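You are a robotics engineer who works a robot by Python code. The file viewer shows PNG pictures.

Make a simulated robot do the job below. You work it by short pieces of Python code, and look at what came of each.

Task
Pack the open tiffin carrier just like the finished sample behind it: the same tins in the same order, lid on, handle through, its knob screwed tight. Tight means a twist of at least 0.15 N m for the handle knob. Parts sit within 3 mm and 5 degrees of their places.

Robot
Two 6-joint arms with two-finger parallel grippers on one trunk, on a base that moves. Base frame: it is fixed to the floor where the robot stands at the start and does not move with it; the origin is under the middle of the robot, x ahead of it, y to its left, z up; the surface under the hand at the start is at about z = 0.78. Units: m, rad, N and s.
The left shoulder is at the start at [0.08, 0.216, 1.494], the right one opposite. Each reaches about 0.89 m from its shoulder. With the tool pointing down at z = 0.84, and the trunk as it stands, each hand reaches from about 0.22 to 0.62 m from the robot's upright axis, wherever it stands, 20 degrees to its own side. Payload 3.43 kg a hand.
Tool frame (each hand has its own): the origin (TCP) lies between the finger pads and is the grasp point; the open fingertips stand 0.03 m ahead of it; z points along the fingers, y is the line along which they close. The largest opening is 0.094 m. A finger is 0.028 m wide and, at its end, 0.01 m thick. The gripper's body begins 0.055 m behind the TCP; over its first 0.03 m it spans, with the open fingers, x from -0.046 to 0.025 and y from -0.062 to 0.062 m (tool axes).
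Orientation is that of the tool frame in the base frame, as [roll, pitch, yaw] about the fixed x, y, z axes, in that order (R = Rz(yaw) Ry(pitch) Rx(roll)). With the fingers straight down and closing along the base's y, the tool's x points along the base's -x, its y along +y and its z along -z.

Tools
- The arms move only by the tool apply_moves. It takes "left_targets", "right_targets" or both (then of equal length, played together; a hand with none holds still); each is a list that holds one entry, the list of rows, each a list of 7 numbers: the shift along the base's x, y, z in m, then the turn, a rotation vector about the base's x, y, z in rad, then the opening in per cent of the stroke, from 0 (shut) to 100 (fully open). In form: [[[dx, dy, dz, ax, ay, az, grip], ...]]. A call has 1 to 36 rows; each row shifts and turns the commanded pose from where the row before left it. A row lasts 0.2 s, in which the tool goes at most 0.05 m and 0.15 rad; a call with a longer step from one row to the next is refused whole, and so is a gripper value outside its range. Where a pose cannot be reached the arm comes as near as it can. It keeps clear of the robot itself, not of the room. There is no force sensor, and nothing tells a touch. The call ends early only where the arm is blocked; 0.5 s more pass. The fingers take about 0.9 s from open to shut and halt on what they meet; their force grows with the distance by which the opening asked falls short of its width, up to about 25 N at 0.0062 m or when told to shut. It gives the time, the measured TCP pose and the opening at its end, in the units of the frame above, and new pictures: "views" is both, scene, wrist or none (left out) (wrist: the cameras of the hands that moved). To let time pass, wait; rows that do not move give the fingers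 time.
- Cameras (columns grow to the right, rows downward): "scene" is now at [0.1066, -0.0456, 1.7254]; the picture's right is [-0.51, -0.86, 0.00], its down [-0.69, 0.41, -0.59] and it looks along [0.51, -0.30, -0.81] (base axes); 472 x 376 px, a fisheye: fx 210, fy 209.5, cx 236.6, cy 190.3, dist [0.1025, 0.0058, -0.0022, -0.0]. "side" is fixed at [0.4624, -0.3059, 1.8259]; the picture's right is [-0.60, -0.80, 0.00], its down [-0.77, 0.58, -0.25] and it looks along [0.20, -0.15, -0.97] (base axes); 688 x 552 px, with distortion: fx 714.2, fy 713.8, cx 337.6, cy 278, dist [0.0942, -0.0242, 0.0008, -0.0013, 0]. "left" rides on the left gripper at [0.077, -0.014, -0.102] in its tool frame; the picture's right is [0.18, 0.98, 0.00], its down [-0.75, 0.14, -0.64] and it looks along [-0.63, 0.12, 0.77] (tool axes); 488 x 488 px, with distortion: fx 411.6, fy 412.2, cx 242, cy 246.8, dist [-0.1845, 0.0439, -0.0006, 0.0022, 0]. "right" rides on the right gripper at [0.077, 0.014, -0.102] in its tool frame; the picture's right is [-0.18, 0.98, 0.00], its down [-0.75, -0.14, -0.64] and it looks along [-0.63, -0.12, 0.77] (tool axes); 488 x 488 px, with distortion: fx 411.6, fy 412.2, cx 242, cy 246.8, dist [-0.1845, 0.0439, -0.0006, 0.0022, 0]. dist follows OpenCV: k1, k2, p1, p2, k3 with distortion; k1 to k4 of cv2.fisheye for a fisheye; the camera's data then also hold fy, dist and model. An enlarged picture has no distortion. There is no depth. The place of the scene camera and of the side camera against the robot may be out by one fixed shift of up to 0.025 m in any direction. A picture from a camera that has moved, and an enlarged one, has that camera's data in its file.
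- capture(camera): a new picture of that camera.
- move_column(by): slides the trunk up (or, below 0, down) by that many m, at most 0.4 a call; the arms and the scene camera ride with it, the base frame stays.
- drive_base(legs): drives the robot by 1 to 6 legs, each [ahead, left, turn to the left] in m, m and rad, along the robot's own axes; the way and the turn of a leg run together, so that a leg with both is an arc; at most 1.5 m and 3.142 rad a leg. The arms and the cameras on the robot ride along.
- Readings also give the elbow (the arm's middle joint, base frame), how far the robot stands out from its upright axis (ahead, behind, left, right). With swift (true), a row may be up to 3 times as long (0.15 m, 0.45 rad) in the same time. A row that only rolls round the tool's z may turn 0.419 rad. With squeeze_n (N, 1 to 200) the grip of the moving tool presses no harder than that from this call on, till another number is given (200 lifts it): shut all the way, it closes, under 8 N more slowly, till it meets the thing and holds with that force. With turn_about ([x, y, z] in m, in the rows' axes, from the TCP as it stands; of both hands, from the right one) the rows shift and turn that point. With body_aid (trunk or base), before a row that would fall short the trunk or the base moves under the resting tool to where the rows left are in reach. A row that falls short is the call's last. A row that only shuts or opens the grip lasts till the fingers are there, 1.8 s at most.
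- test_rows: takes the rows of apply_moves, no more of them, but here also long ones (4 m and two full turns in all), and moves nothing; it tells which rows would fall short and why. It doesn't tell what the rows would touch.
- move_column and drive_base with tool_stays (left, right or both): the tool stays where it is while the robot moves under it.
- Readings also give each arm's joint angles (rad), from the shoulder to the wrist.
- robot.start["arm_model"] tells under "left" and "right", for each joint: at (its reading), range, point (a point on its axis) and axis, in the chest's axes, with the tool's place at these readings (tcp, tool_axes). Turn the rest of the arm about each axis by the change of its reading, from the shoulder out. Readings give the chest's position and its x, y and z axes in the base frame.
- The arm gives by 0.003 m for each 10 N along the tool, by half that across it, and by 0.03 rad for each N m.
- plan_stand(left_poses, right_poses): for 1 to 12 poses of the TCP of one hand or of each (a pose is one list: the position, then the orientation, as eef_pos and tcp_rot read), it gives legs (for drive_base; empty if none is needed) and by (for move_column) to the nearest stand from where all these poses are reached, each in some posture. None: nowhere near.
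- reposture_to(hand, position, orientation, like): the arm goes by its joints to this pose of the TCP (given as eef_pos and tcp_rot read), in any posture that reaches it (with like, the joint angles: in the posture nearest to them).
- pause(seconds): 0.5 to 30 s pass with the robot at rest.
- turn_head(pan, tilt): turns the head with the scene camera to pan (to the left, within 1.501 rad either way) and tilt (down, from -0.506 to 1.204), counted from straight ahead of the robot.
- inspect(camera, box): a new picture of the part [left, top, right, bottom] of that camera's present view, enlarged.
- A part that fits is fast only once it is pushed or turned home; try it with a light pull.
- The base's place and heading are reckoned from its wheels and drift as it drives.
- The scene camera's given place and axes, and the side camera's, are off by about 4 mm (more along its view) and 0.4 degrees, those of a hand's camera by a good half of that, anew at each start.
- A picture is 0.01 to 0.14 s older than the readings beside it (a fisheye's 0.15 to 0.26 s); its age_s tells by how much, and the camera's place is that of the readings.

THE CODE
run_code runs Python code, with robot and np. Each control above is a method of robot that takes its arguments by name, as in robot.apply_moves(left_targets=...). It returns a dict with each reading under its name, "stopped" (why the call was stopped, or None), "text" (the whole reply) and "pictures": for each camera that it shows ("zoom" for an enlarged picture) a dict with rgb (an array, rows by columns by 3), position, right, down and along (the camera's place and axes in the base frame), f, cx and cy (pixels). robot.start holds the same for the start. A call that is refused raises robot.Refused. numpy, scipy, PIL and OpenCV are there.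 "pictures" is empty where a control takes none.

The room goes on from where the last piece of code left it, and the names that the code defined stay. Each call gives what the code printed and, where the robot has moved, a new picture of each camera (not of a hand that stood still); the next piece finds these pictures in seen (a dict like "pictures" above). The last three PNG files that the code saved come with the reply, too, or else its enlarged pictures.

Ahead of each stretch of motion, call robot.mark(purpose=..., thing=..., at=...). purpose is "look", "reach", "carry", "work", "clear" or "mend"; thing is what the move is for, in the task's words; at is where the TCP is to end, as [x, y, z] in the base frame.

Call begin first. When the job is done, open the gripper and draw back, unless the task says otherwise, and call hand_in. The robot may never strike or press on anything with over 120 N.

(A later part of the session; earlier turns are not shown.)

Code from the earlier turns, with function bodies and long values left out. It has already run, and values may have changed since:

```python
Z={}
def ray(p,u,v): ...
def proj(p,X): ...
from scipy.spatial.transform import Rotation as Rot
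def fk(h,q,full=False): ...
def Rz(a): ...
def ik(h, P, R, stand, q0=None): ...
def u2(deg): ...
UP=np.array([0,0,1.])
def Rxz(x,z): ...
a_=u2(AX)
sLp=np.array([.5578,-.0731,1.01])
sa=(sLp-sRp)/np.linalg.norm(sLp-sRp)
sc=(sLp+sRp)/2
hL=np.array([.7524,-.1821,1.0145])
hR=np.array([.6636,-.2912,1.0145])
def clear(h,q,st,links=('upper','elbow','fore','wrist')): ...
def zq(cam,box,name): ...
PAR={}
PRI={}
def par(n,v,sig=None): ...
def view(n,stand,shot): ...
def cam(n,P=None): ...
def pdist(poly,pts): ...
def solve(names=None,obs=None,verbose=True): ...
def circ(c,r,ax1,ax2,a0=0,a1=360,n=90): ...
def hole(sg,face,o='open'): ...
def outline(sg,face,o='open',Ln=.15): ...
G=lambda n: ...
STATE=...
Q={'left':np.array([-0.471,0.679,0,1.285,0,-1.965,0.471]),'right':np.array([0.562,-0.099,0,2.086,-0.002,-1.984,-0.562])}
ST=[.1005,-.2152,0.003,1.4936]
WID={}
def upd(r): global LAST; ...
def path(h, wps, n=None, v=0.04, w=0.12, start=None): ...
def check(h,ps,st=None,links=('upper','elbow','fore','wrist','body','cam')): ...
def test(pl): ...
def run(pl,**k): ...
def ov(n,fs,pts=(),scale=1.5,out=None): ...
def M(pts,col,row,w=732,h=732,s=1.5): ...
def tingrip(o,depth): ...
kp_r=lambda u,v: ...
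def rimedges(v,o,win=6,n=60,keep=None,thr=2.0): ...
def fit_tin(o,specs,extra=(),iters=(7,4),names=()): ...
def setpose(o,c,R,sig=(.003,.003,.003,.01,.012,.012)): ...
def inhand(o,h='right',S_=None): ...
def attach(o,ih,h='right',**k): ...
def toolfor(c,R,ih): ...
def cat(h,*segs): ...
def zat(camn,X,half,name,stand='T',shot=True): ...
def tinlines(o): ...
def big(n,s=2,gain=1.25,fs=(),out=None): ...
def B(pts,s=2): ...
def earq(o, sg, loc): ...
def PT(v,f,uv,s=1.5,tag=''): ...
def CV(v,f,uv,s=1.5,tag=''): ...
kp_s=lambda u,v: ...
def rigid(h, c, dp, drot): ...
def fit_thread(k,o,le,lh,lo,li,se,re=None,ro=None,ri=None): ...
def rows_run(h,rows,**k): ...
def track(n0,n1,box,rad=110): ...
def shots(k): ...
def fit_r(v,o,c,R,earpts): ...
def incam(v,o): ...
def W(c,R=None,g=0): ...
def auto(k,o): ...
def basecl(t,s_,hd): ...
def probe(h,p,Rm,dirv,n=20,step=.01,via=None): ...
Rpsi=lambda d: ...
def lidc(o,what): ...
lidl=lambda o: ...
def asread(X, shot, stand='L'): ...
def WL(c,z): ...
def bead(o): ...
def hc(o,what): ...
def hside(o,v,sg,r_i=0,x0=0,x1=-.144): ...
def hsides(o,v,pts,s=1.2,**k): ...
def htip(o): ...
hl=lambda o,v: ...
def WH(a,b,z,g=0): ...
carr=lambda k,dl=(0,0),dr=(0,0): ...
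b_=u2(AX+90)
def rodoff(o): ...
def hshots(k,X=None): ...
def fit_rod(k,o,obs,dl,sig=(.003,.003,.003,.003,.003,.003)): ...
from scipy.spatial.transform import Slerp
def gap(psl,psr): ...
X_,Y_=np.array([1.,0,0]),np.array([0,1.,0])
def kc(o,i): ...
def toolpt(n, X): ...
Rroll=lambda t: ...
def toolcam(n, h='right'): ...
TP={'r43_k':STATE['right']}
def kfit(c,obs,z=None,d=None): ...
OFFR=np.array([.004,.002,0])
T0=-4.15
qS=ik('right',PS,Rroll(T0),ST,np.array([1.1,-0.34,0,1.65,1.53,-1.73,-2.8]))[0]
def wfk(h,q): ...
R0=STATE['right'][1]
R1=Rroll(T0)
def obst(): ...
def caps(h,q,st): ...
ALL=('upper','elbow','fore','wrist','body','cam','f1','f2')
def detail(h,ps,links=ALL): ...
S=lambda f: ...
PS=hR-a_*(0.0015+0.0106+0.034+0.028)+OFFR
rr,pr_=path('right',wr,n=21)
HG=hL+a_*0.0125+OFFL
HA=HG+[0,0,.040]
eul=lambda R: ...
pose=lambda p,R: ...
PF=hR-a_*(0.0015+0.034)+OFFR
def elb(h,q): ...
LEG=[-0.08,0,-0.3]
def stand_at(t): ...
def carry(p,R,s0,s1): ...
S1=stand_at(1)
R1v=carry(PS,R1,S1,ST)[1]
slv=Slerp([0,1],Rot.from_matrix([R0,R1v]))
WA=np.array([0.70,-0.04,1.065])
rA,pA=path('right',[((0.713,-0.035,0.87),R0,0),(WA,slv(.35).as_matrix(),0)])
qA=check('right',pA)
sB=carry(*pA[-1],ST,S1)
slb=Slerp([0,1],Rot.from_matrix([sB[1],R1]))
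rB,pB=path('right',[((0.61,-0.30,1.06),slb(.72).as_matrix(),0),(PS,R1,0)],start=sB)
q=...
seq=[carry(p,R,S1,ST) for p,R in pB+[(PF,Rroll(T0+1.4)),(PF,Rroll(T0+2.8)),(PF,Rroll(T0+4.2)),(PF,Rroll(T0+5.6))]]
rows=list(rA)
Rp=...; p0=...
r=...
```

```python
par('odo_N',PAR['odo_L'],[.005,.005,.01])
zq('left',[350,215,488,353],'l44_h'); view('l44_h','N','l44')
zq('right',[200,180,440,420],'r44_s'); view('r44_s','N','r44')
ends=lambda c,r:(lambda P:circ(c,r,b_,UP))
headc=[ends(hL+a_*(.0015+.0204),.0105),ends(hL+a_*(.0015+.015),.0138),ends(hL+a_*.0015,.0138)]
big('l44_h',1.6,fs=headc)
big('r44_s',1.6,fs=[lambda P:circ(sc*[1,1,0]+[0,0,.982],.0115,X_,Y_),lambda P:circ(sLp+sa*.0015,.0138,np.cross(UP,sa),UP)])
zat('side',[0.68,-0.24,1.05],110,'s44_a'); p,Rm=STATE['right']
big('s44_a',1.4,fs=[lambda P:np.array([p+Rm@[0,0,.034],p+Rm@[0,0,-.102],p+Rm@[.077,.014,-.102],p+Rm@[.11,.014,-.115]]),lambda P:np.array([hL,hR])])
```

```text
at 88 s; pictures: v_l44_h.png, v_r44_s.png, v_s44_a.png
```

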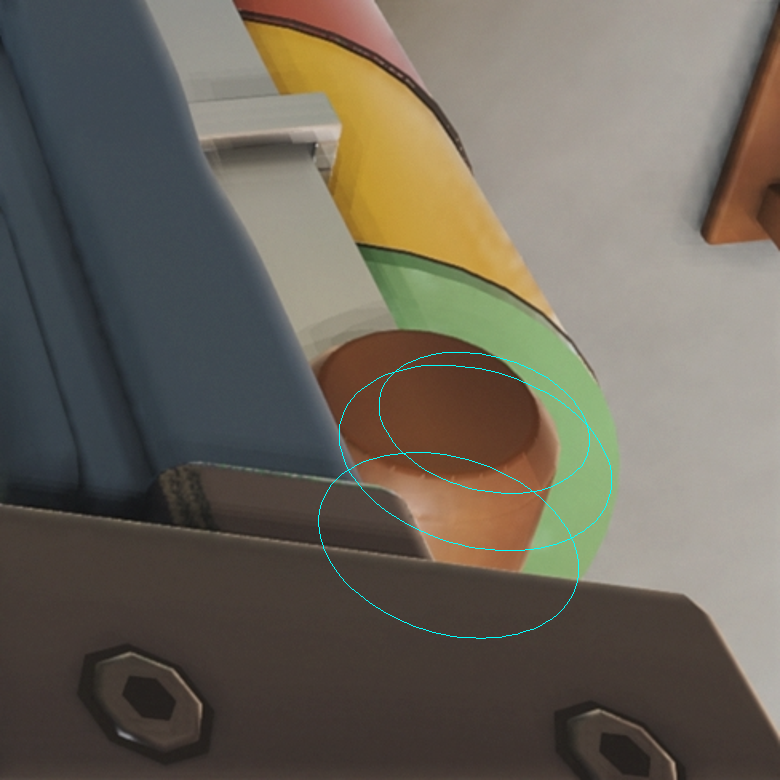

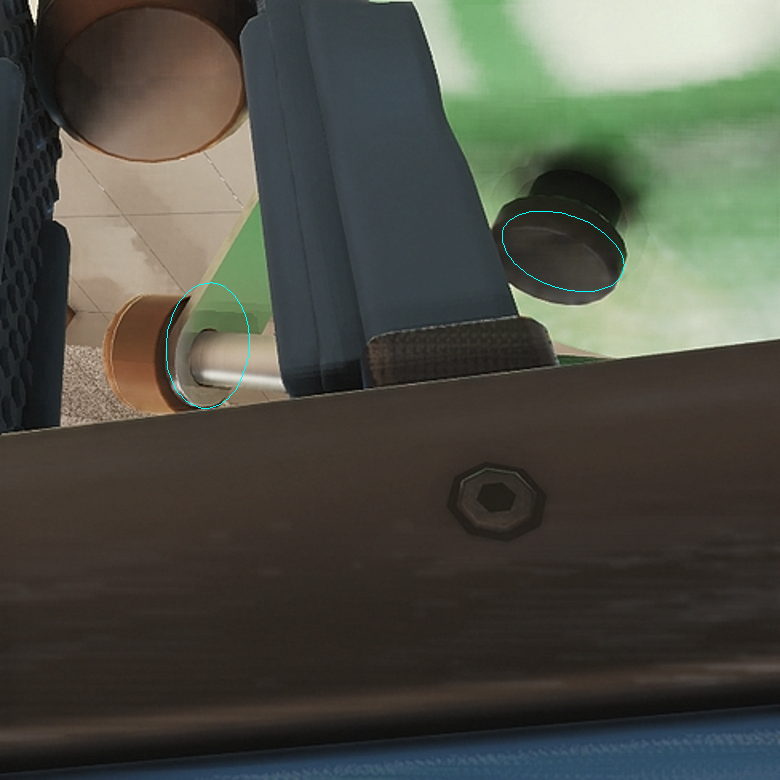

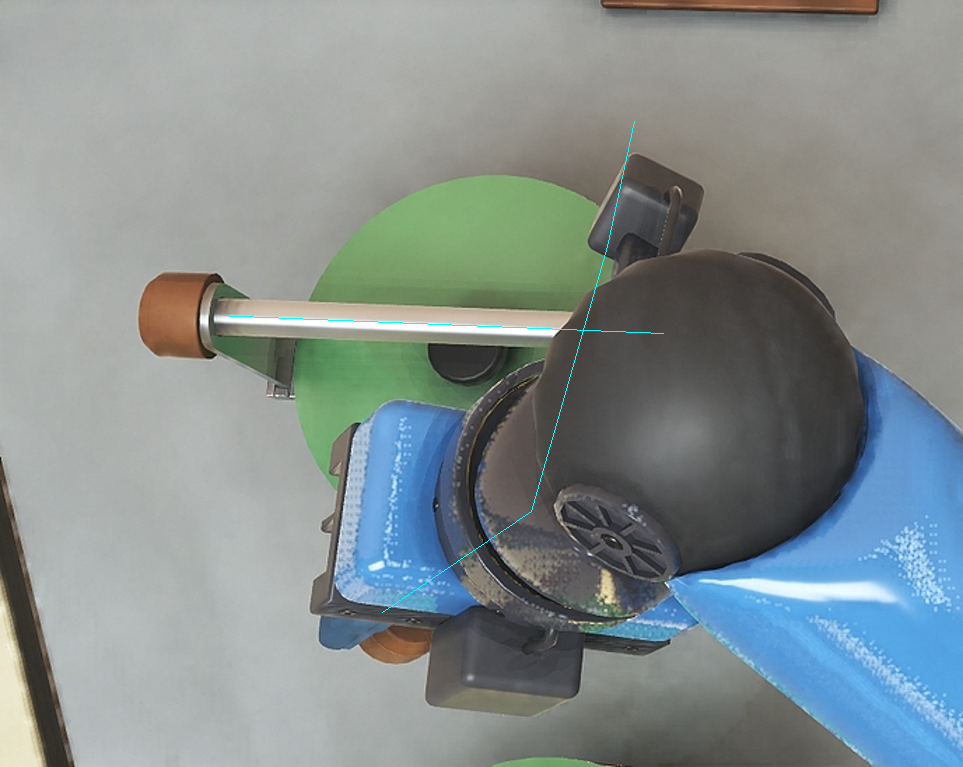

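```python
par('shot_l44',np.zeros(6),[.0015]*3+[.003]*3); par('shot_r44',PAR['shot_r21'],[.002]*3+[.003]*3)
ob44=[CV('l44_h',headc[0],B([(400,330),(350,342),(320,375),(450,337),(510,368),(539,415),(515,460),(460,477),(400,467)],1.6),s=2,tag='head end'),
PT('r44_s',lambda P:sc*[1,1,0]+[0,0,.982],B([(565,262)],1.6),s=8,tag='lidk'),
PT('r44_s',lambda P:sLp-sa*.0015,B([(205,357)],1.6),s=6,tag='sL')]
solve(['odo_N','shot_l44','shot_r44'],ob44)
print('left offset',asread(hL,'l44','N')-hL,'right offset',asread(hR,'r44','N')-hR)
print(PAR['odo_N']-PAR['odo_L'])
```

```text
cost 5.6 n 28
  odo_N [-0.0004  0.0001 -0.0118] +- [0.0015 0.0041 0.0069]
  shot_l44 [-0.0003 -0.0006 -0.0017  0.0002  0.0003 -0.0002] +- [0.0014 0.0015 0.0015 0.0029 0.003  0.003 ]
  shot_r44 [-0.0015 -0.0008  0.0005  0.0001 -0.0006 -0.0006] +- [0.0017 0.002  0.0016 0.0029 0.003  0.003 ]
l44_h:head end 1.5 | r44_s:lidk 11.1 | r44_s:sL 2.3
left offset [0.0005 0.0083 0.0017] right offset [ 0.0029  0.0074 -0.0005]
[ 0.0021 -0.0009 -0.0116]
at 88 s; pictures: none, as the robot has not moved
```

```python
aN=u2(51.0); bN=np.cross(UP,aN); Rs=Rxz(UP,aN)
OFFR=np.array([.003,.007,0]); OFFL=np.array([.0005,.008,.001])
PS=hR-a_*(0.0015+0.0106+0.034+0.028)+OFFR; R1=Rroll(T0)
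slb=Slerp([0,1],Rot.from_matrix([STATE['right'][1],R1]))
rB,pB=path('right',[((0.611,-0.297,1.06),slb(.72).as_matrix(),0),(PS,R1,0)],n=12)
HG=hL+a_*0.0125+OFFL; HG[2]=1.024; HA=HG+[0,0,.040]
rl,pl_=path('left',[(HA,Rpsi(51),60)],n=9); k=3; rl=[[0,0,0,0,0,0,60.]]*k+rl; pl_=[STATE['left']]*k+pl_
pl={'left':(rl,pl_),'right':(rB,pB)}; print([(float(a),b) for a,b in gap(pl_,pB)]); test(pl); print(HA,PS)
```

```text
[(0.136, 'body-body'), (0.147, 'body-fing'), (0.157, 'body-fing'), (0.162, 'body-fing'), (0.163, 'body-fing'), (0.161, 'fing-fing'), (0.158, 'fing-fing'), (0.155, 'fing-fing'), (0.152, 'fing-fing'), (0.148, 'fing-fing'), (0.145, 'fing-fing'), (0.143, 'fing-fing')]
left 12 rows; ik err 0.0000 margin 0.09 clear 0.080 body-uL q end [-0.34  0.69  0.    1.12 -0.   -1.82 -1.89]
right 12 rows; ik err 0.0000 margin 0.19 clear 0.065 body-sh q end [ 0.37 -0.11  0.    1.46  1.64 -1.29 -2.81]
every row is in reach
[ 0.7697 -0.164   1.064 ] [ 0.6252 -0.344   1.0105]
at 88 s; pictures: scene, side
```

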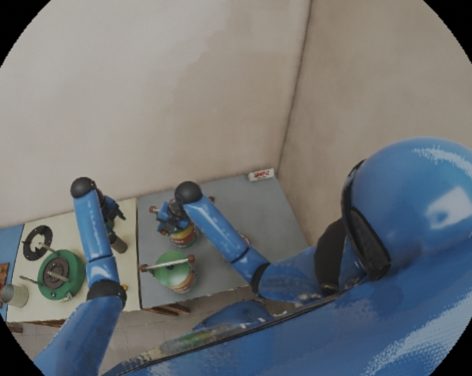

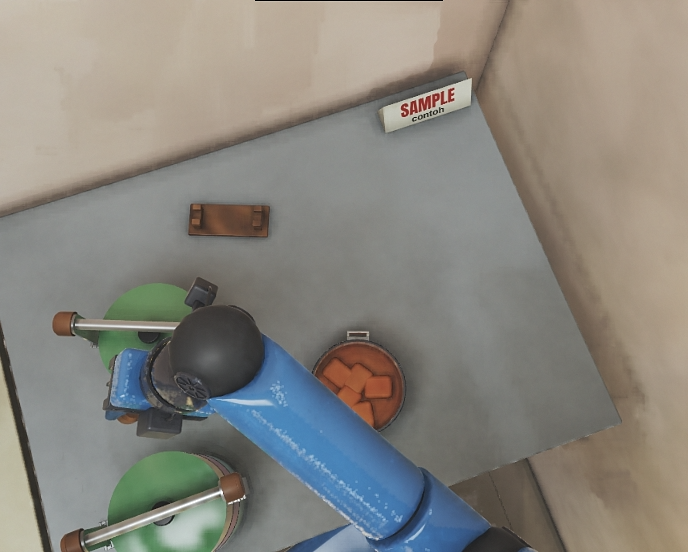

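```python
robot.mark(purpose="carry",thing="handle knob",at=[float(x) for x in PS])
r=run(pl,views='none')
zat('left',hL+a_*.012+OFFL,80,'l45_h',stand='N'); big('l45_h',1.6,fs=headc); TP['l45_h']=STATE['left']
zat('right',hR-a_*.02+OFFR,80,'r45_t',stand='N'); TP['r45_t']=STATE['right']
tipc=lambda P:circ(hR-a_*.0121,.004,b_,UP)
big('r45_t',1.6,fs=[tipc,hole(-1,1),outline(-1,1)])
zat('side',hR-a_*.03,42,'s45_t'); big('s45_t',1.4)
```

```text
left at [ 0.7716 -0.1643  1.0621] err mm [ 1.9 -0.3 -1.9] rot deg [ 0.24 -0.16 -0.01] w 0.0558 q [-0.344  0.686  0.     1.134 -0.002 -1.815 -1.881]
right at [ 0.6261 -0.3445  1.0091] err mm [ 0.9 -0.5 -1.4] rot deg [ 0.17 -0.16 -0.05] w 0.0267 q [ 0.374 -0.113  0.     1.45   1.642 -1.297 -2.822]
t 91.3 stopped None chest [0.1498, -0.1698, 1.4831]
at 91 s; pictures: scene, right, left, side, v_l45_h.png, v_r45_t.png, v_s45_t.png
```

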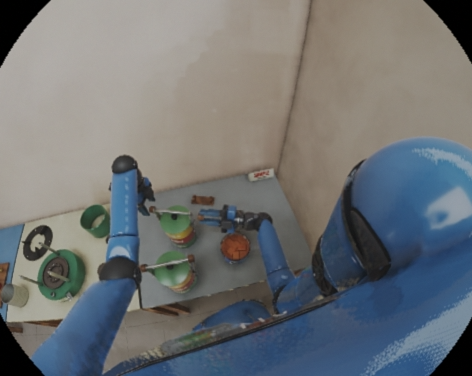

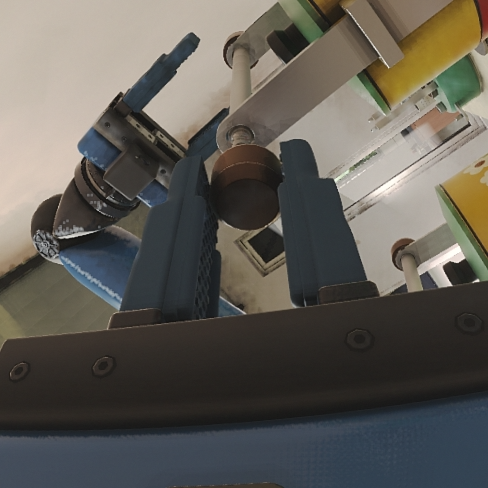

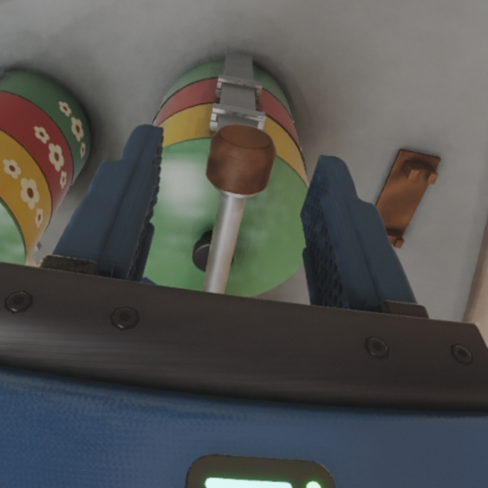

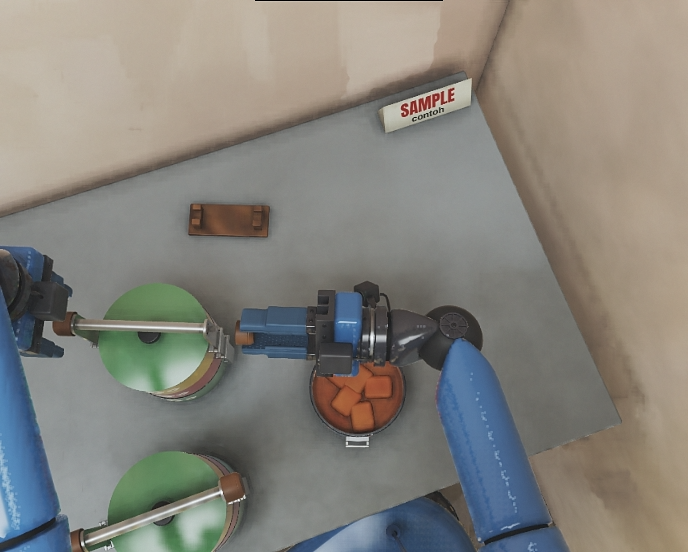

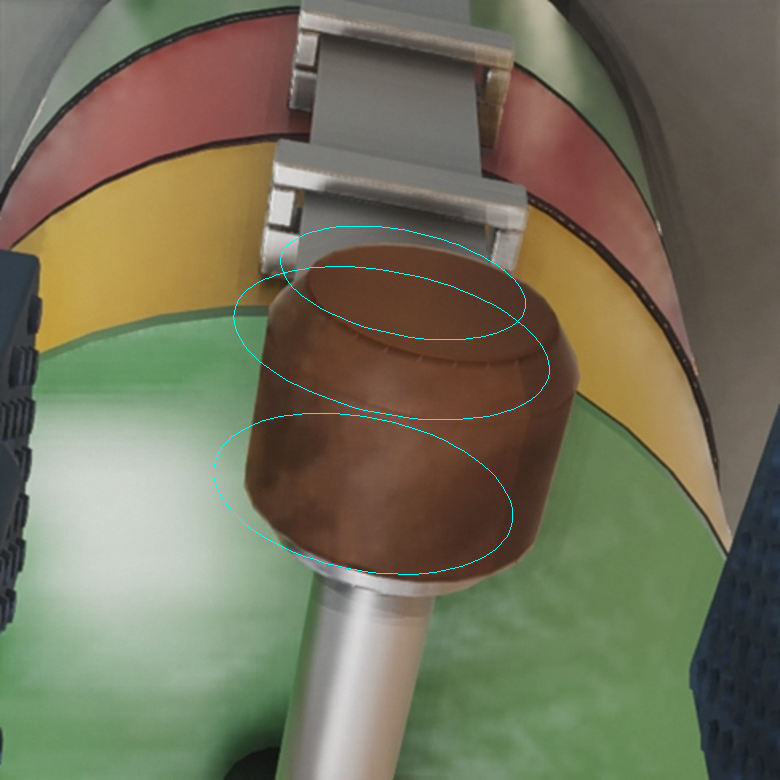

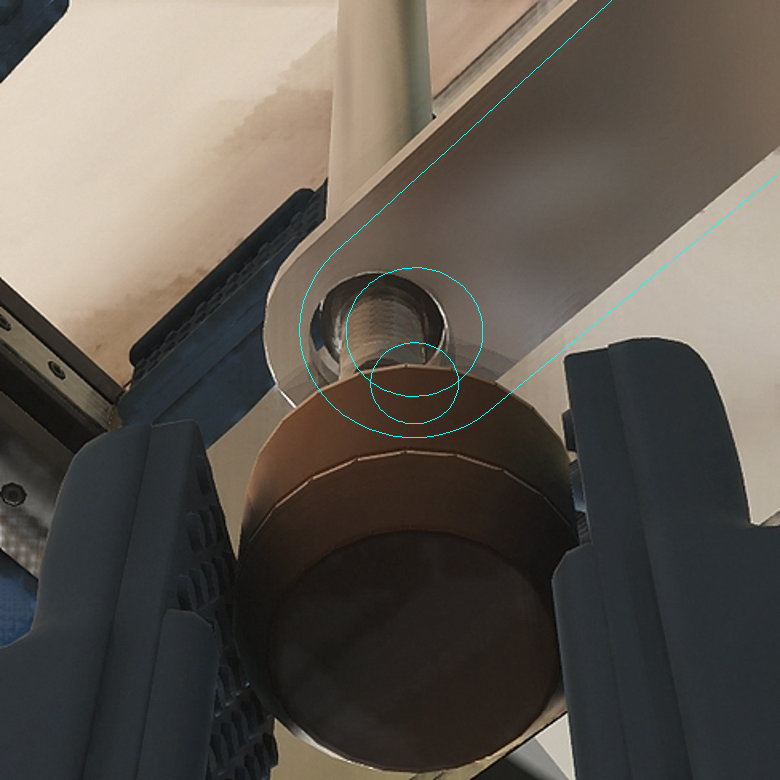

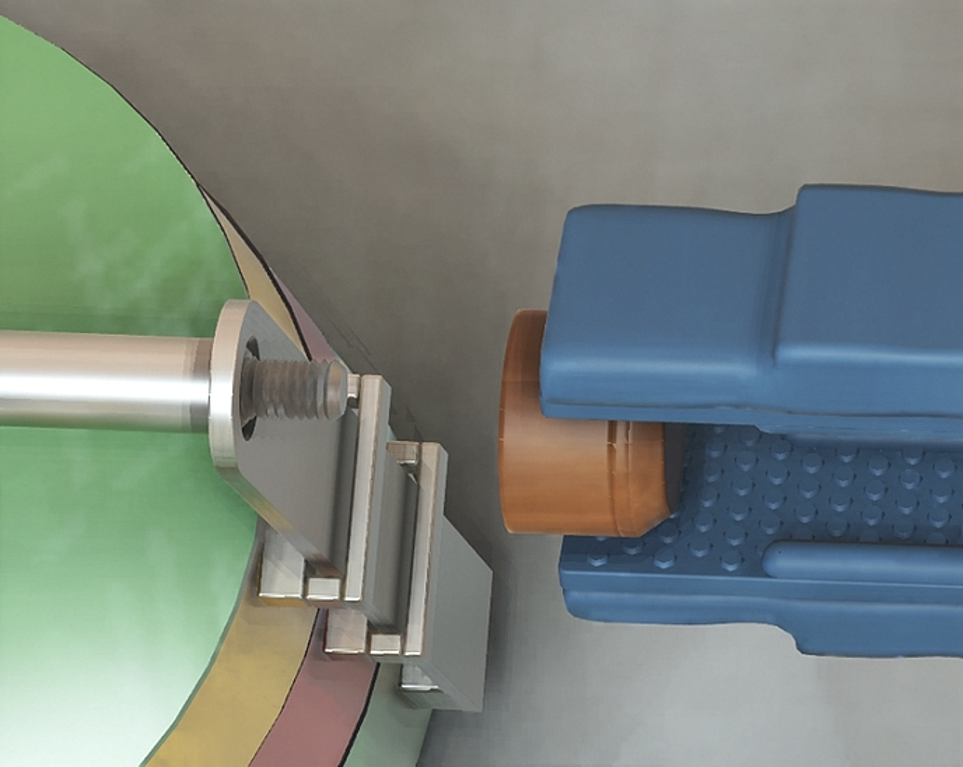

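```python
par('shot_l45',np.zeros(6),[.004,.004,.002]+[.002]*3)
rodside=lambda n,c0,c1,r,sg:(lambda P:(lambda cp:np.array([c+sg*r*(lambda v:v/np.linalg.norm(v))(np.cross(c1-c0,c-cp)) for c in np.linspace(c0,c1,12)]))(cam(n,P)['position']))
big('l45_h',1.6,gain=1.8)
```

```text
at 91 s; pictures: v_l45_h.png
```

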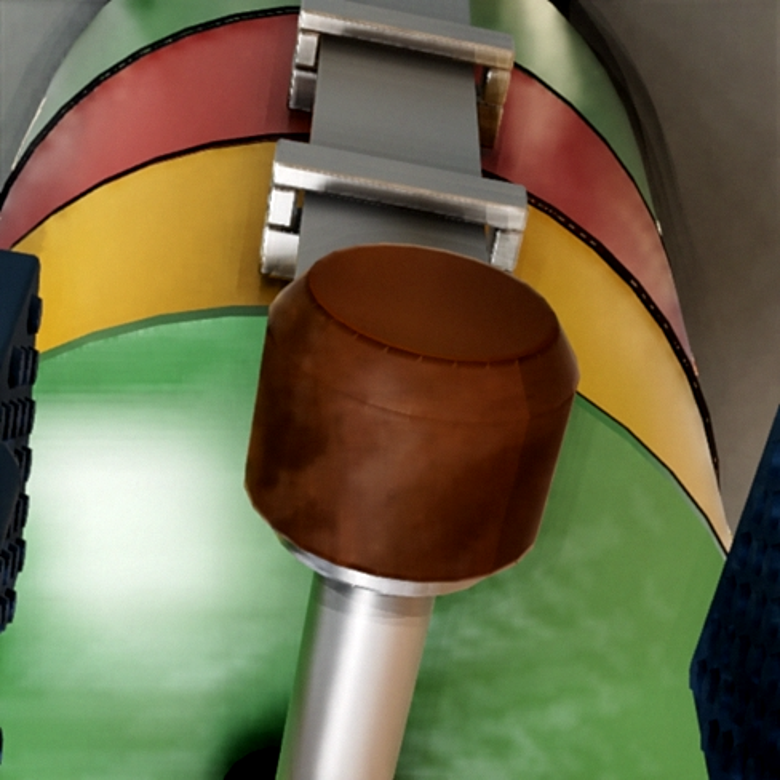

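```python
par('hdl',[.015,.0204],[.002,.002])
hcirc=lambda i:(lambda P:circ(hL+a_*(.0015+[0,P['hdl'][0],P['hdl'][1]][i]),[.014,.014,.0105][i],b_,UP))
ob45=[CV('l45_h',hcirc(2),B([(400,243),(340,251),(308,285),(335,322),(388,348),(456,362),(520,360),(558,325),(520,277),(460,253)],1.6),tag='end'),
CV('l45_h',hcirc(1),B([(269,315),(579,378),(440,418),(380,408),(500,421)],1.6),s=2,tag='mid'),
CV('l45_h',hcirc(0),B([(245,480),(280,535),(350,570),(420,582),(480,576),(535,545)],1.6),s=2,tag='face'),
CV('l45_h',rodside('l45_h',hL,hR,.0059,1),B([(308,610),(280,770)],1.6),tag='rod1'),CV('l45_h',rodside('l45_h',hL,hR,.0059,-1),B([(430,620),(396,770)],1.6),tag='rod2')]
print(proj(cam('l45_h'),rodside('l45_h',hL,hR,.0059,1)(PAR))[1]*1.6)
if proj(cam('l45_h'),rodside('l45_h',hL,hR,.0059,1)(PAR))[1][0]>proj(cam('l45_h'),rodside('l45_h',hL,hR,.0059,-1)(PAR))[1][0]:
    ob45[3]['f'],ob45[4]['f']=ob45[4]['f'],ob45[3]['f']
par('shot_l45',np.zeros(6),[.004,.004,.002,.002,.002,.01])
solve(['shot_l45','hdl'],ob45)
def intool(n,X,h):
    # world point -> tool frame of the hand whose camera took picture n (nominal mount + calibration)
    c=cam(n); Ac=np.stack([c['right'],c['down'],c['along']],1); xc=(np.atleast_2d(X)-c['position'])@Ac
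    p,Rm=TP[n]; z=Z[n]; A=Rm.T@np.stack([z['right'],z['down'],z['along']],1); m=PAR['m_'+h]
    pos=np.array([.077,.014 if h=='right' else -.014,-.102])+A@m[:3]
    return pos+xc@(A@Rot.from_rotvec(m[3:]).as_matrix()).T
print(intool('l45_h',[hL+a_*.0095,hL,hR],'left')*1e3)
```

```text
[399.8571 632.8243]
cost 11.1 n 33
  shot_l45 [-0.0024  0.0015 -0.0011 -0.0009  0.0009  0.0018] +- [0.0006 0.0008 0.0012 0.0021 0.0021 0.004 ]
  hdl [0.0155 0.019 ] +- [0.0003 0.0003]
l45_h:end 1.8 | l45_h:mid 2.2 | l45_h:face 1.4 | l45_h:rod1 0.5 | l45_h:rod2 1.1
[[  -4.2442    1.4117   49.287 ]
 [ -13.7434    1.4437   49.2511]
 [-158.7394    1.9329   48.7037]]
at 91 s; pictures: none, as the robot has not moved
```

```python
def fromtool(n,Xt,h,P):
    c=cam(n,P); Ac=np.stack([c['right'],c['down'],c['along']],1)
    p,Rm=TP[n]; z=Z[n]; A=Rm.T@np.stack([z['right'],z['down'],z['along']],1); m=P['m_'+h]
    pos=np.array([.077,.014 if h=='right' else -.014,-.102])+A@m[:3]
    xc=(np.atleast_2d(Xt)-pos)@(A@Rot.from_rotvec(m[3:]).as_matrix())
    return c['position']+xc@Ac.T
par('kih',[-.0004,.0003,.034,0,0],[.001,.0005,.002,.006,.012])
def kn(n,i,a0=0,a1=360):
    def f(P):
        k=P['kih']; d=P['knd']; R=Rot.from_rotvec([k[3],k[4],0]).as_matrix()
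        return fromtool(n,circ(k[:3]-R[:,2]*[0,d[3],d[4]][i],d[i],R[:,0],R[:,1],a0,a1),'right',P)
    return f
def knaxis(n,P=None):
    P=P or PAR; k=P['kih']; R=Rot.from_rotvec([k[3],k[4],0]).as_matrix(); X=fromtool(n,[k[:3],k[:3]+R[:,2]],'right',P); return X[0],X[1]-X[0]
par('thr',[0,0,.0121],[.0006,.0006,.001])   # rod's play in the hole (b,z) and the tip's distance from the hole's centre
TIP=lambda P:hR+b_*P['thr'][0]+UP*P['thr'][1]-a_*P['thr'][2]
thside=lambda n,sg,r=.004:(lambda P:rodside(n,TIP(P)+a_*.014,TIP(P)-a_*.002,r,sg)(P))
view('s45_t','0','s45'); par('shot_s45',np.zeros(6),[.002]*3+[1e-4]*3)
par('shot_r45',np.zeros(6),[.005]*3+[.004,.004,.008])
big('s45_t',1.4,fs=[kn('r45_t',0),kn('r45_t',1),hole(-1,1),outline(-1,1),thside('s45_t',1),thside('s45_t',-1)])
big('r45_t',1.6,gain=1.5,fs=[kn('r45_t',0),kn('r45_t',1),kn('r45_t',2)])
zq('right',[205,95,275,165],'r45_u'); view('r45_u','N','r45'); TP['r45_u']=STATE['right']; big('r45_u',1.6,gain=1.5)
```

```text
at 91 s; pictures: v_s45_t.png, v_r45_t.png, v_r45_u.png
```

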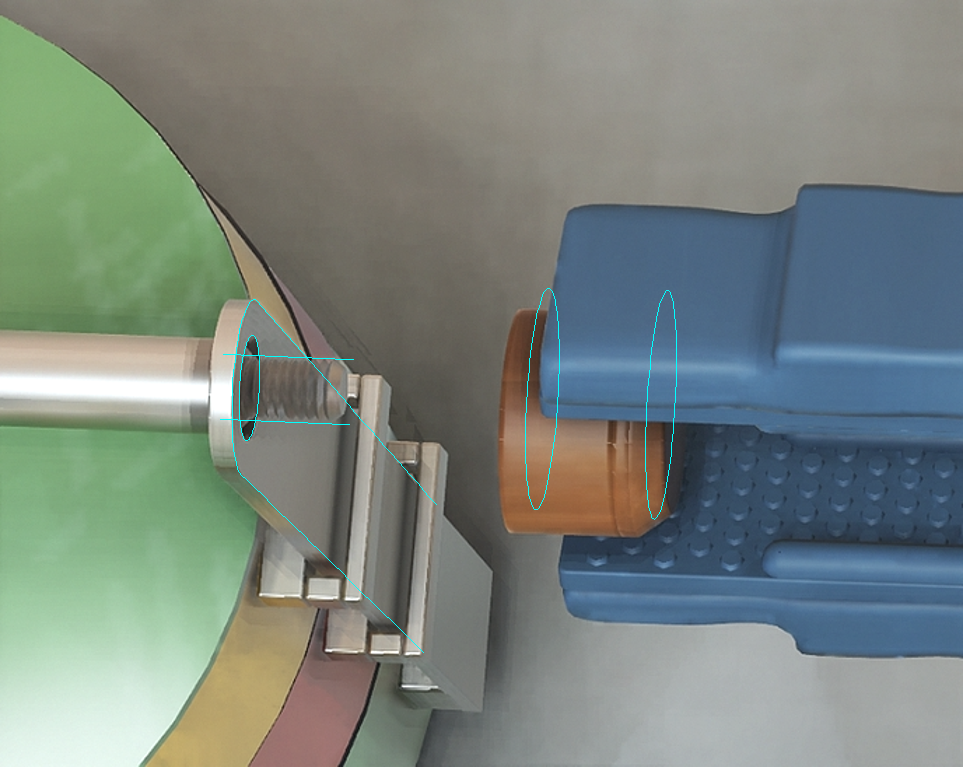

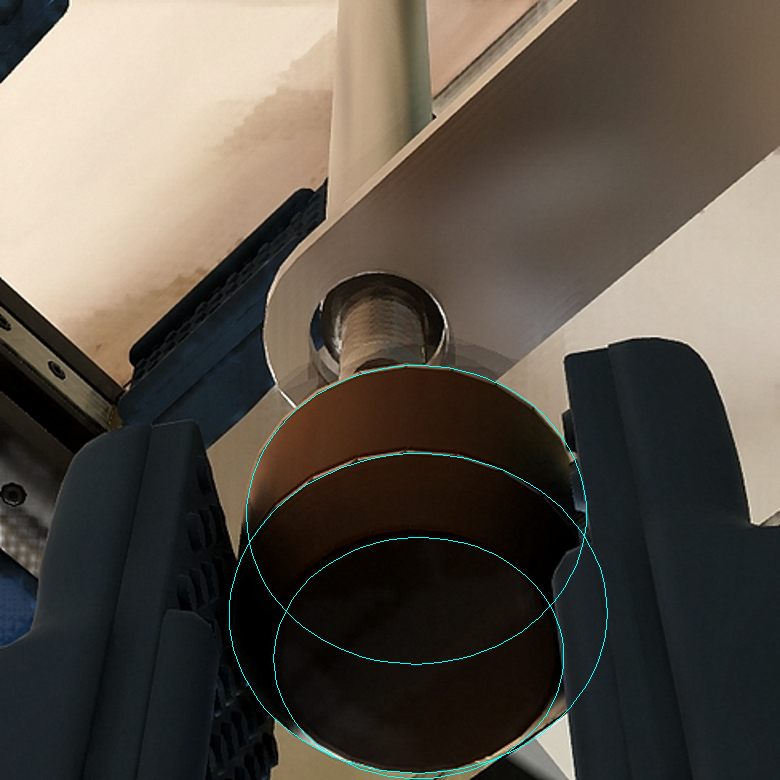

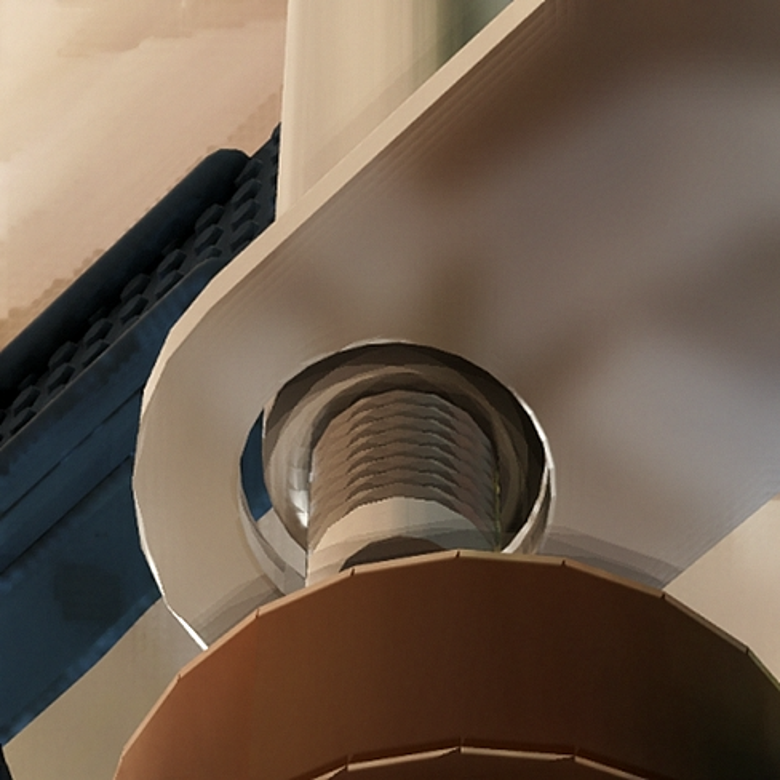

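```python
def pick(n,fa,fb,uv):
    # choose the curve of a pair that lies nearer to the points
    return min((fa,fb),key=lambda f:np.abs(pdist(proj(cam(n),f(PAR)),uv)).mean())
def order(n,fa,fb,axis=0):
    A,Bq=[proj(cam(n),f(PAR)).mean(0)[axis] for f in(fa,fb)]; return (fa,fb) if A<Bq else (fb,fa)
tl,tr=order('r45_u',thside('r45_u',1,.0038),thside('r45_u',-1,.0038))
tu,td=order('s45_t',thside('s45_t',1,.0038),thside('s45_t',-1,.0038),1)
kside=lambda n,m,sg:(lambda P:(lambda c,d:rodside(n,c+d*.003,c-d*.016,P['knd'][0],sg)(P))(*knaxis(m,P)))
ku,kd=order('s45_t',kside('s45_t','r45_t',1),kside('s45_t','r45_t',-1),1)
rl_,rr_=order('r45_t',rodside('r45_t',hR,hL,.0059,1),rodside('r45_t',hR,hL,.0059,-1))
o45=[CV('r45_u',hole(-1,1),B([(390,340),(330,351),(275,390),(242,450),(252,540),(450,354),(512,395),(548,460),(550,510)],1.6),s=2,tag='hole'),
CV('r45_u',outline(-1,1),B([(141,420),(134,490),(162,598),(207,648),(670,585),(778,500)],1.6),s=3,tag='outl'),
CV('r45_u',tl,B([(311,470),(308,550)],1.6),s=2,tag='thl'),CV('r45_u',tr,B([(497,470),(502,540)],1.6),s=2,tag='thr'),
CV('r45_t',rl_,B([(337,10),(327,200)],1.6),s=2,tag='rodl'),CV('r45_t',rr_,B([(426,10),(432,110)],1.6),s=2,tag='rodr'),
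CV('r45_t',kn('r45_t',0),B([(408,365),(360,371),(455,368),(498,382),(320,389),(535,408),(285,418),(565,445),(260,457)],1.6),tag='k0'),
CV('r45_t',kn('r45_t',1),B([(410,451),(360,458),(457,455),(313,478),(503,470),(277,508),(542,495)],1.6),tag='k1'),
CV('s45_t',hole(-1,1),B([(253,336),(247,440),(240,390)],1.4),tag='shole'),
CV('s45_t',tu,B([(275,360),(325,361)],1.4),tag='stu'),CV('s45_t',td,B([(275,418),(325,421)],1.4),tag='std'),
CV('s45_t',kn('r45_t',0),B([(522,310),(508,340),(501,390),(499,440),(501,490),(508,529)],1.4),tag='sk0'),
CV('s45_t',kd,B([(520,533),(610,537)],1.4),tag='skd'),CV('s45_t',ku,B([(535,310)],1.4),tag='sku'),
CV('s45_t',kn('r45_t',1),B([(610,430),(612,480),(620,530)],1.4),s=3,tag='sk1')]
PRI['knd']=(np.array([.0139,.0139,.0105,.0145,.02]),np.array([.0002,.0002,.0002,.001,.001]))
solve(['shot_r45','shot_s45','kih','thr','knd'],o45)
def rel(n):
    c,d=knaxis(n); v=TIP(PAR)-c; print('tip - knob face (a,b,z) mm',np.round([v@a_*1e3,v@b_*1e3,v[2]*1e3],2),'axis b,z deg',np.round(np.degrees([d@b_,d[2]]),2)); return v,d
v,d=rel('r45_t')
big('s45_t',1.4,fs=[kn('r45_t',0),kn('r45_t',1),hole(-1,1),tu,td])
big('r45_u',1.6,gain=1.5,fs=[kn('r45_t',0),hole(-1,1),outline(-1,1),tl,tr,lambda P:circ(TIP(P),.003,b_,UP)])
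```

```text
cost 9.7 n 83
  shot_r45 [ 0.0008  0.0025 -0.0019 -0.0019  0.0004  0.0097] +- [0.0009 0.0008 0.0007 0.0039 0.0038 0.0045]
  shot_s45 [-0.0001 -0.      0.0004  0.     -0.     -0.    ] +- [0.0005 0.0002 0.0019 0.0001 0.0001 0.0001]
  kih [-0.001   0.0001  0.0353 -0.0027 -0.0014] +- [0.0004 0.0001 0.0008 0.0054 0.0086]
  thr [-0.0001 -0.0006  0.0121] +- [0.0002 0.0003 0.001 ]
  knd [0.0138 0.0138 0.0105 0.0139 0.02  ] +- [0.0001 0.0002 0.0002 0.0003 0.001 ]
r45_u:hole 1.4 | r45_u:outl 1.8 | r45_u:thl 1.2 | r45_u:thr 1.8 | r45_t:rodl 1.1 | r45_t:rodr 0.6 | r45_t:k0 0.6 | r45_t:k1 0.4 | s45_t:shole 0.4 | s45_t:stu 1.0 | s45_t:std 1.1 | s45_t:sk0 0.5 | s45_t:skd 0.4 | s45_t:sku 0.0 | s45_t:sk1 1.6
tip - knob face (a,b,z) mm [22.37 -2.5   1.4 ] axis b,z deg [0.37 0.04]
at 91 s; pictures: v_s45_t.png, v_r45_u.png
```

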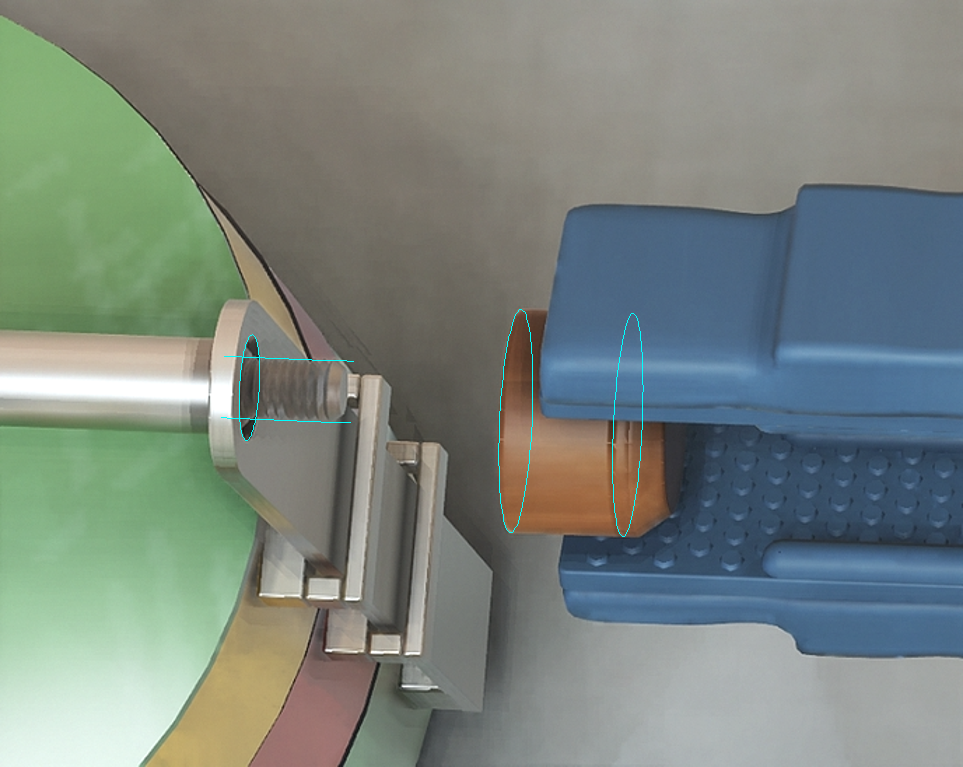

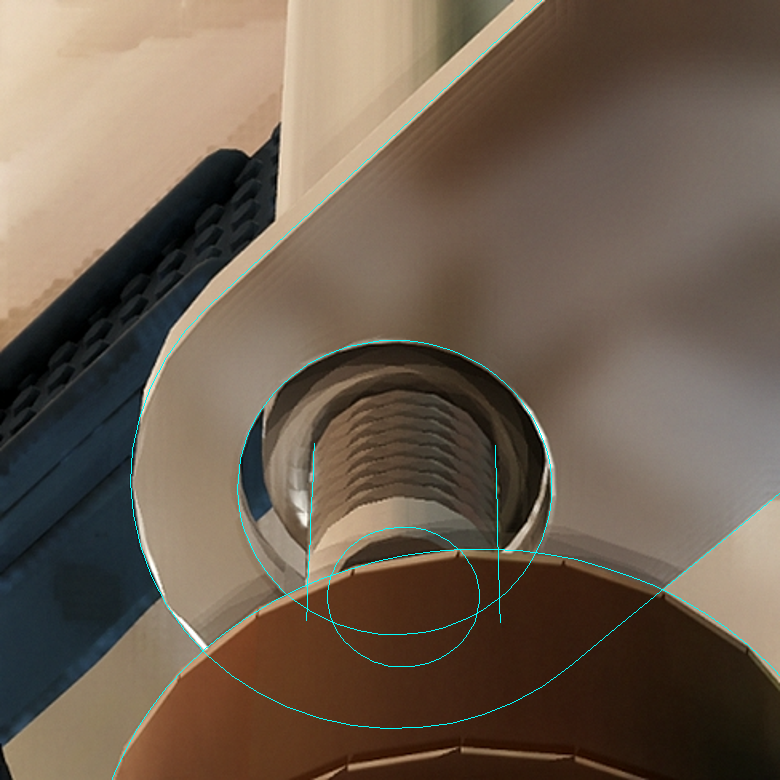

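```python
pL,RL=STATE['left']; tL=pL+RL@np.array([-.0027,.0014,.036])
pR,RR=STATE['right']; c=pR+RR@PAR['kih'][:3]
aN=u2(50.8); bN=np.cross(UP,aN)
tR,RtR=rigid('right',c,aN*.018+bN*(-.0025)+UP*.0014,[0,0,-.005])
robot.mark(purpose="reach",thing="handle (its head, to hold it while the knob is screwed on)",at=[float(x) for x in tL])
rl,pl_=path('left',[(tL,RL,45)],n=4); rB,pB=path('right',[(tR,RtR,0)],n=4)
r=run({'left':(rl,pl_),'right':(rB,pB)},views='none')
zq('left',[140,90,340,290],'l46_h'); view('l46_h','N','l46'); TP['l46_h']=STATE['left']; big('l46_h',1.6)
```

```text
left at [ 0.7703 -0.1654  1.0272] err mm [-0.8  1.7  1.1] rot deg [-0.09  0.07 -0.  ] w 0.0423 q [-0.351  0.674  0.     1.044 -0.002 -1.716 -1.874]
right at [ 0.6386 -0.332   1.011 ] err mm [-0.7  0.   0.5] rot deg [-0.08  0.06  0.23] w 0.0267 q [ 0.321 -0.094  0.     1.438  1.653 -1.244 -2.822]
t 93.1 stopped None chest [0.15, -0.1697, 1.4831]
at 93 s; pictures: scene, right, left, side, v_l46_h.png
```

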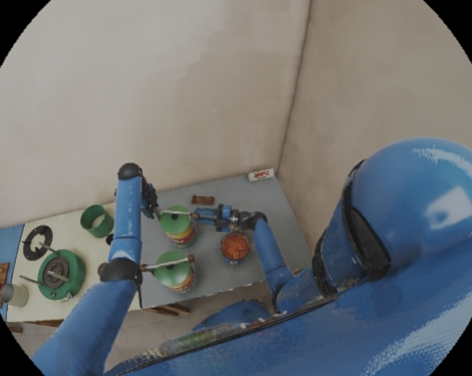

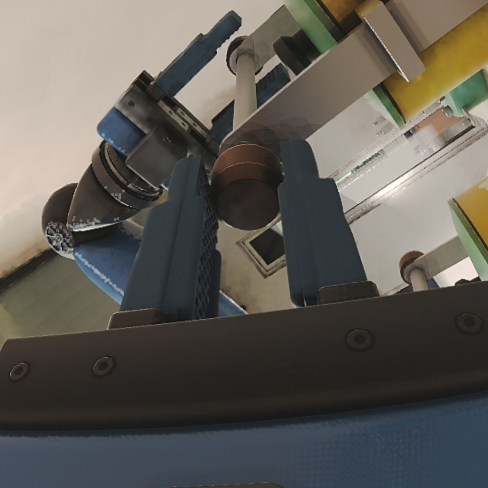

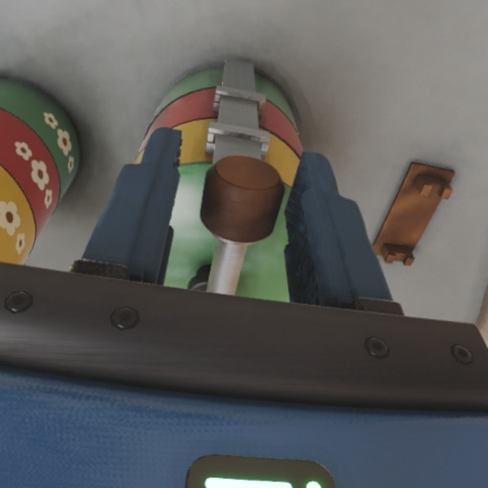

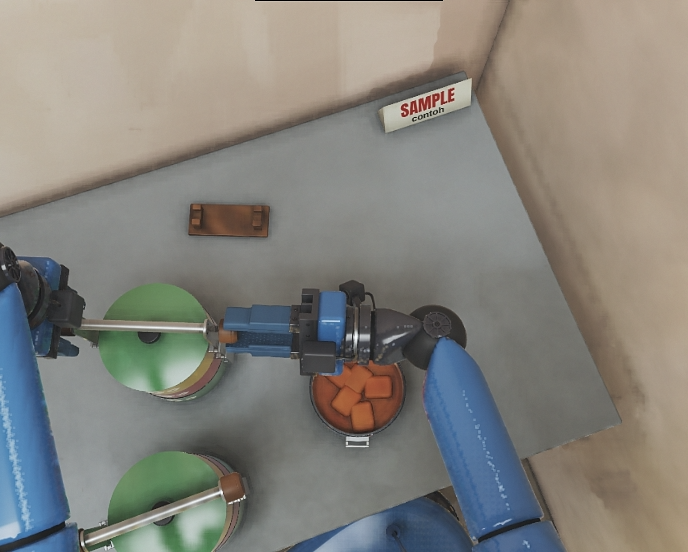

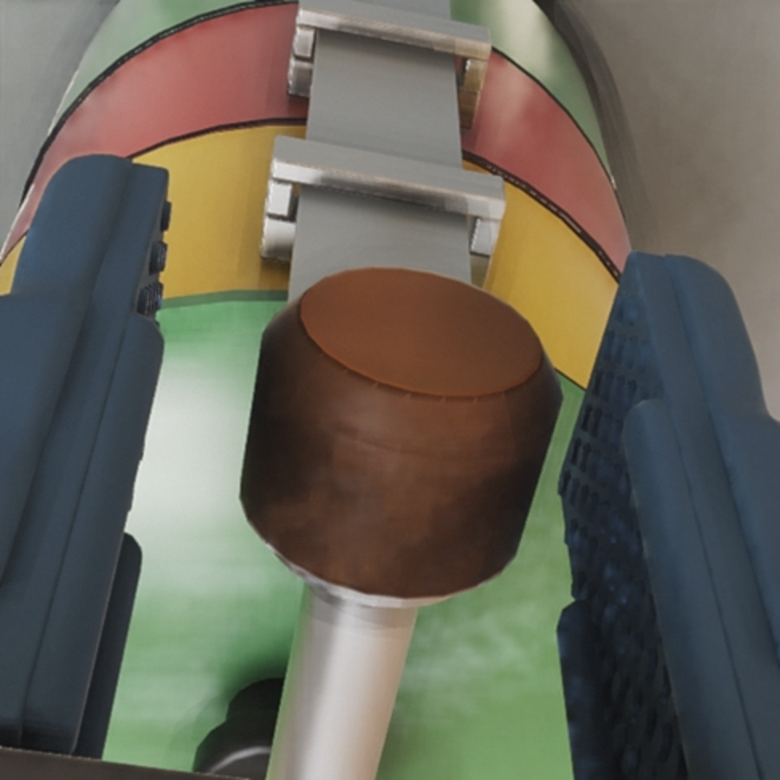

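```python
par('shot_l46',PAR['shot_l45'],[.003,.003,.002,.002,.002,.006])
l1,l2=order('l46_h',rodside('l46_h',hL,hR,.0059,1),rodside('l46_h',hL,hR,.0059,-1))
ob46=[CV('l46_h',hcirc(2),B([(390,267),(335,275),(300,308),(325,355),(378,384),(445,398),(505,393),(543,352),(505,302),(450,277)],1.6),tag='end'),
CV('l46_h',hcirc(1),B([(262,337),(561,392)],1.6),s=2,tag='mid'),
CV('l46_h',hcirc(0),B([(240,495),(275,552),(345,587),(410,598),(465,590),(517,556)],1.6),s=2,tag='face'),
CV('l46_h',l1,B([(298,620),(272,770)],1.6),tag='rod1'),CV('l46_h',l2,B([(412,630),(380,770)],1.6),tag='rod2')]
solve(['shot_l46'],ob46); print(intool('l46_h',[hL+a_*.0095,hL,hR],'left')*1e3)
w=WID['left']/2
for y in(-w,w): print(np.round((proj(cam('l46_h'),fromtool('l46_h',[[.014,y,.03],[-.014,y,.03]],'left',PAR))+.5)*1.6))
zat('side',hR-a_*.015,30,'s46_t'); big('s46_t',1.4)
```

```text
cost 10.4 n 28
  shot_l46 [-0.0022  0.0037 -0.0005 -0.0017  0.0016  0.0012] +- [0.0004 0.0005 0.0006 0.0021 0.0021 0.0036]
l46_h:end 1.7 | l46_h:mid 3.4 | l46_h:face 1.2 | l46_h:rod1 0.7 | l46_h:rod2 1.4
[[  -0.6716    0.9475   15.5737]
 [ -10.1719    0.9855   15.567 ]
 [-155.1844    1.5661   15.4641]]
[[191. 176.]
 [163. 430.]]
[[638. 255.]
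 [563. 492.]]
at 93 s; pictures: v_s46_t.png
```

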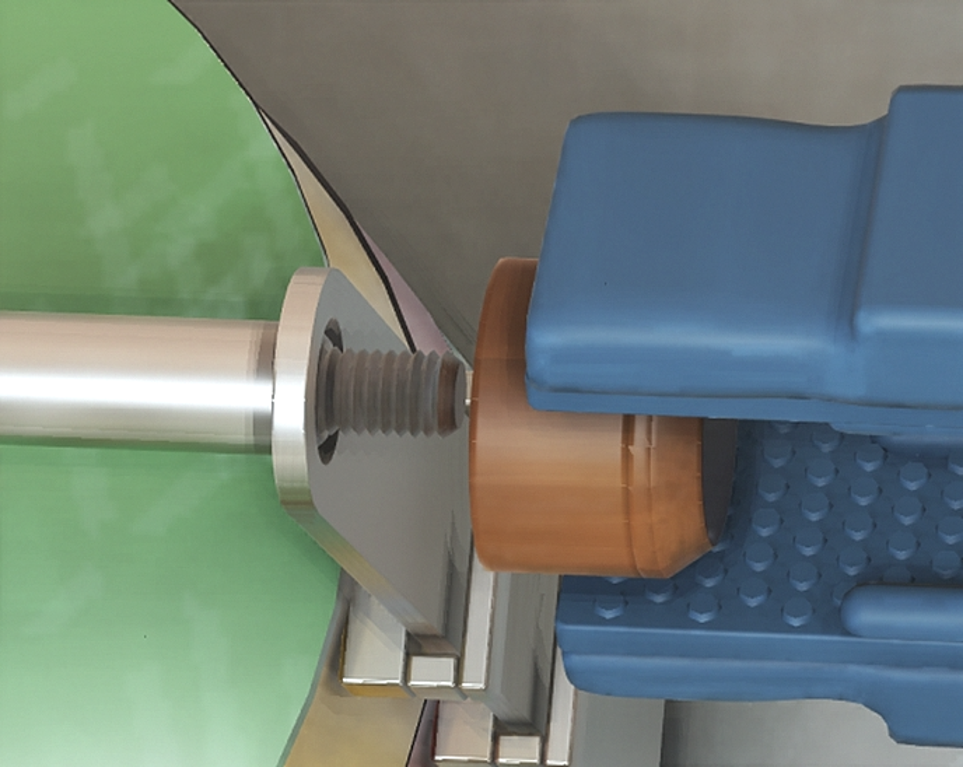

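```python
def backtool(n,uv,h,z=.03):
    o,d=ray(cam(n),*uv); T=intool(n,[o,o+d],h); return T[0]+(T[1]-T[0])*(z-T[0][2])/(T[1][2]-T[0][2])
f1,f2=[backtool('l46_h',uv,'left') for uv in B([(168,168),(632,253)],1.6)]; print(f1,f2,(f1+f2)/2)
dy=intool('l46_h',[hL+a_*.0095],'left')[0][1]-(f1+f2)[1]/2; print('dy',dy)
d=STATE['left'][1]@np.array([0,dy,0])
rows_run('left',[[d[0],d[1],0,0,0,0,45]],views='none')
zq('left',[140,90,340,290],'l47_h'); view('l47_h','N','l47'); TP['l47_h']=STATE['left']; big('l47_h',1.6)
```

```text
[ 0.0143 -0.0232  0.03  ] [0.014  0.0207 0.03  ] [ 0.0141 -0.0013  0.03  ]
dy 0.0022098908606603424
left [ 0.7707 -0.1676  1.0255] rpy [3.142, -0.003, 0.89] w 0.0423 q [-0.351  0.679  0.     1.035 -0.002 -1.71  -1.874] t 93.5 stopped None
at 94 s; pictures: scene, side, v_l47_h.png
```

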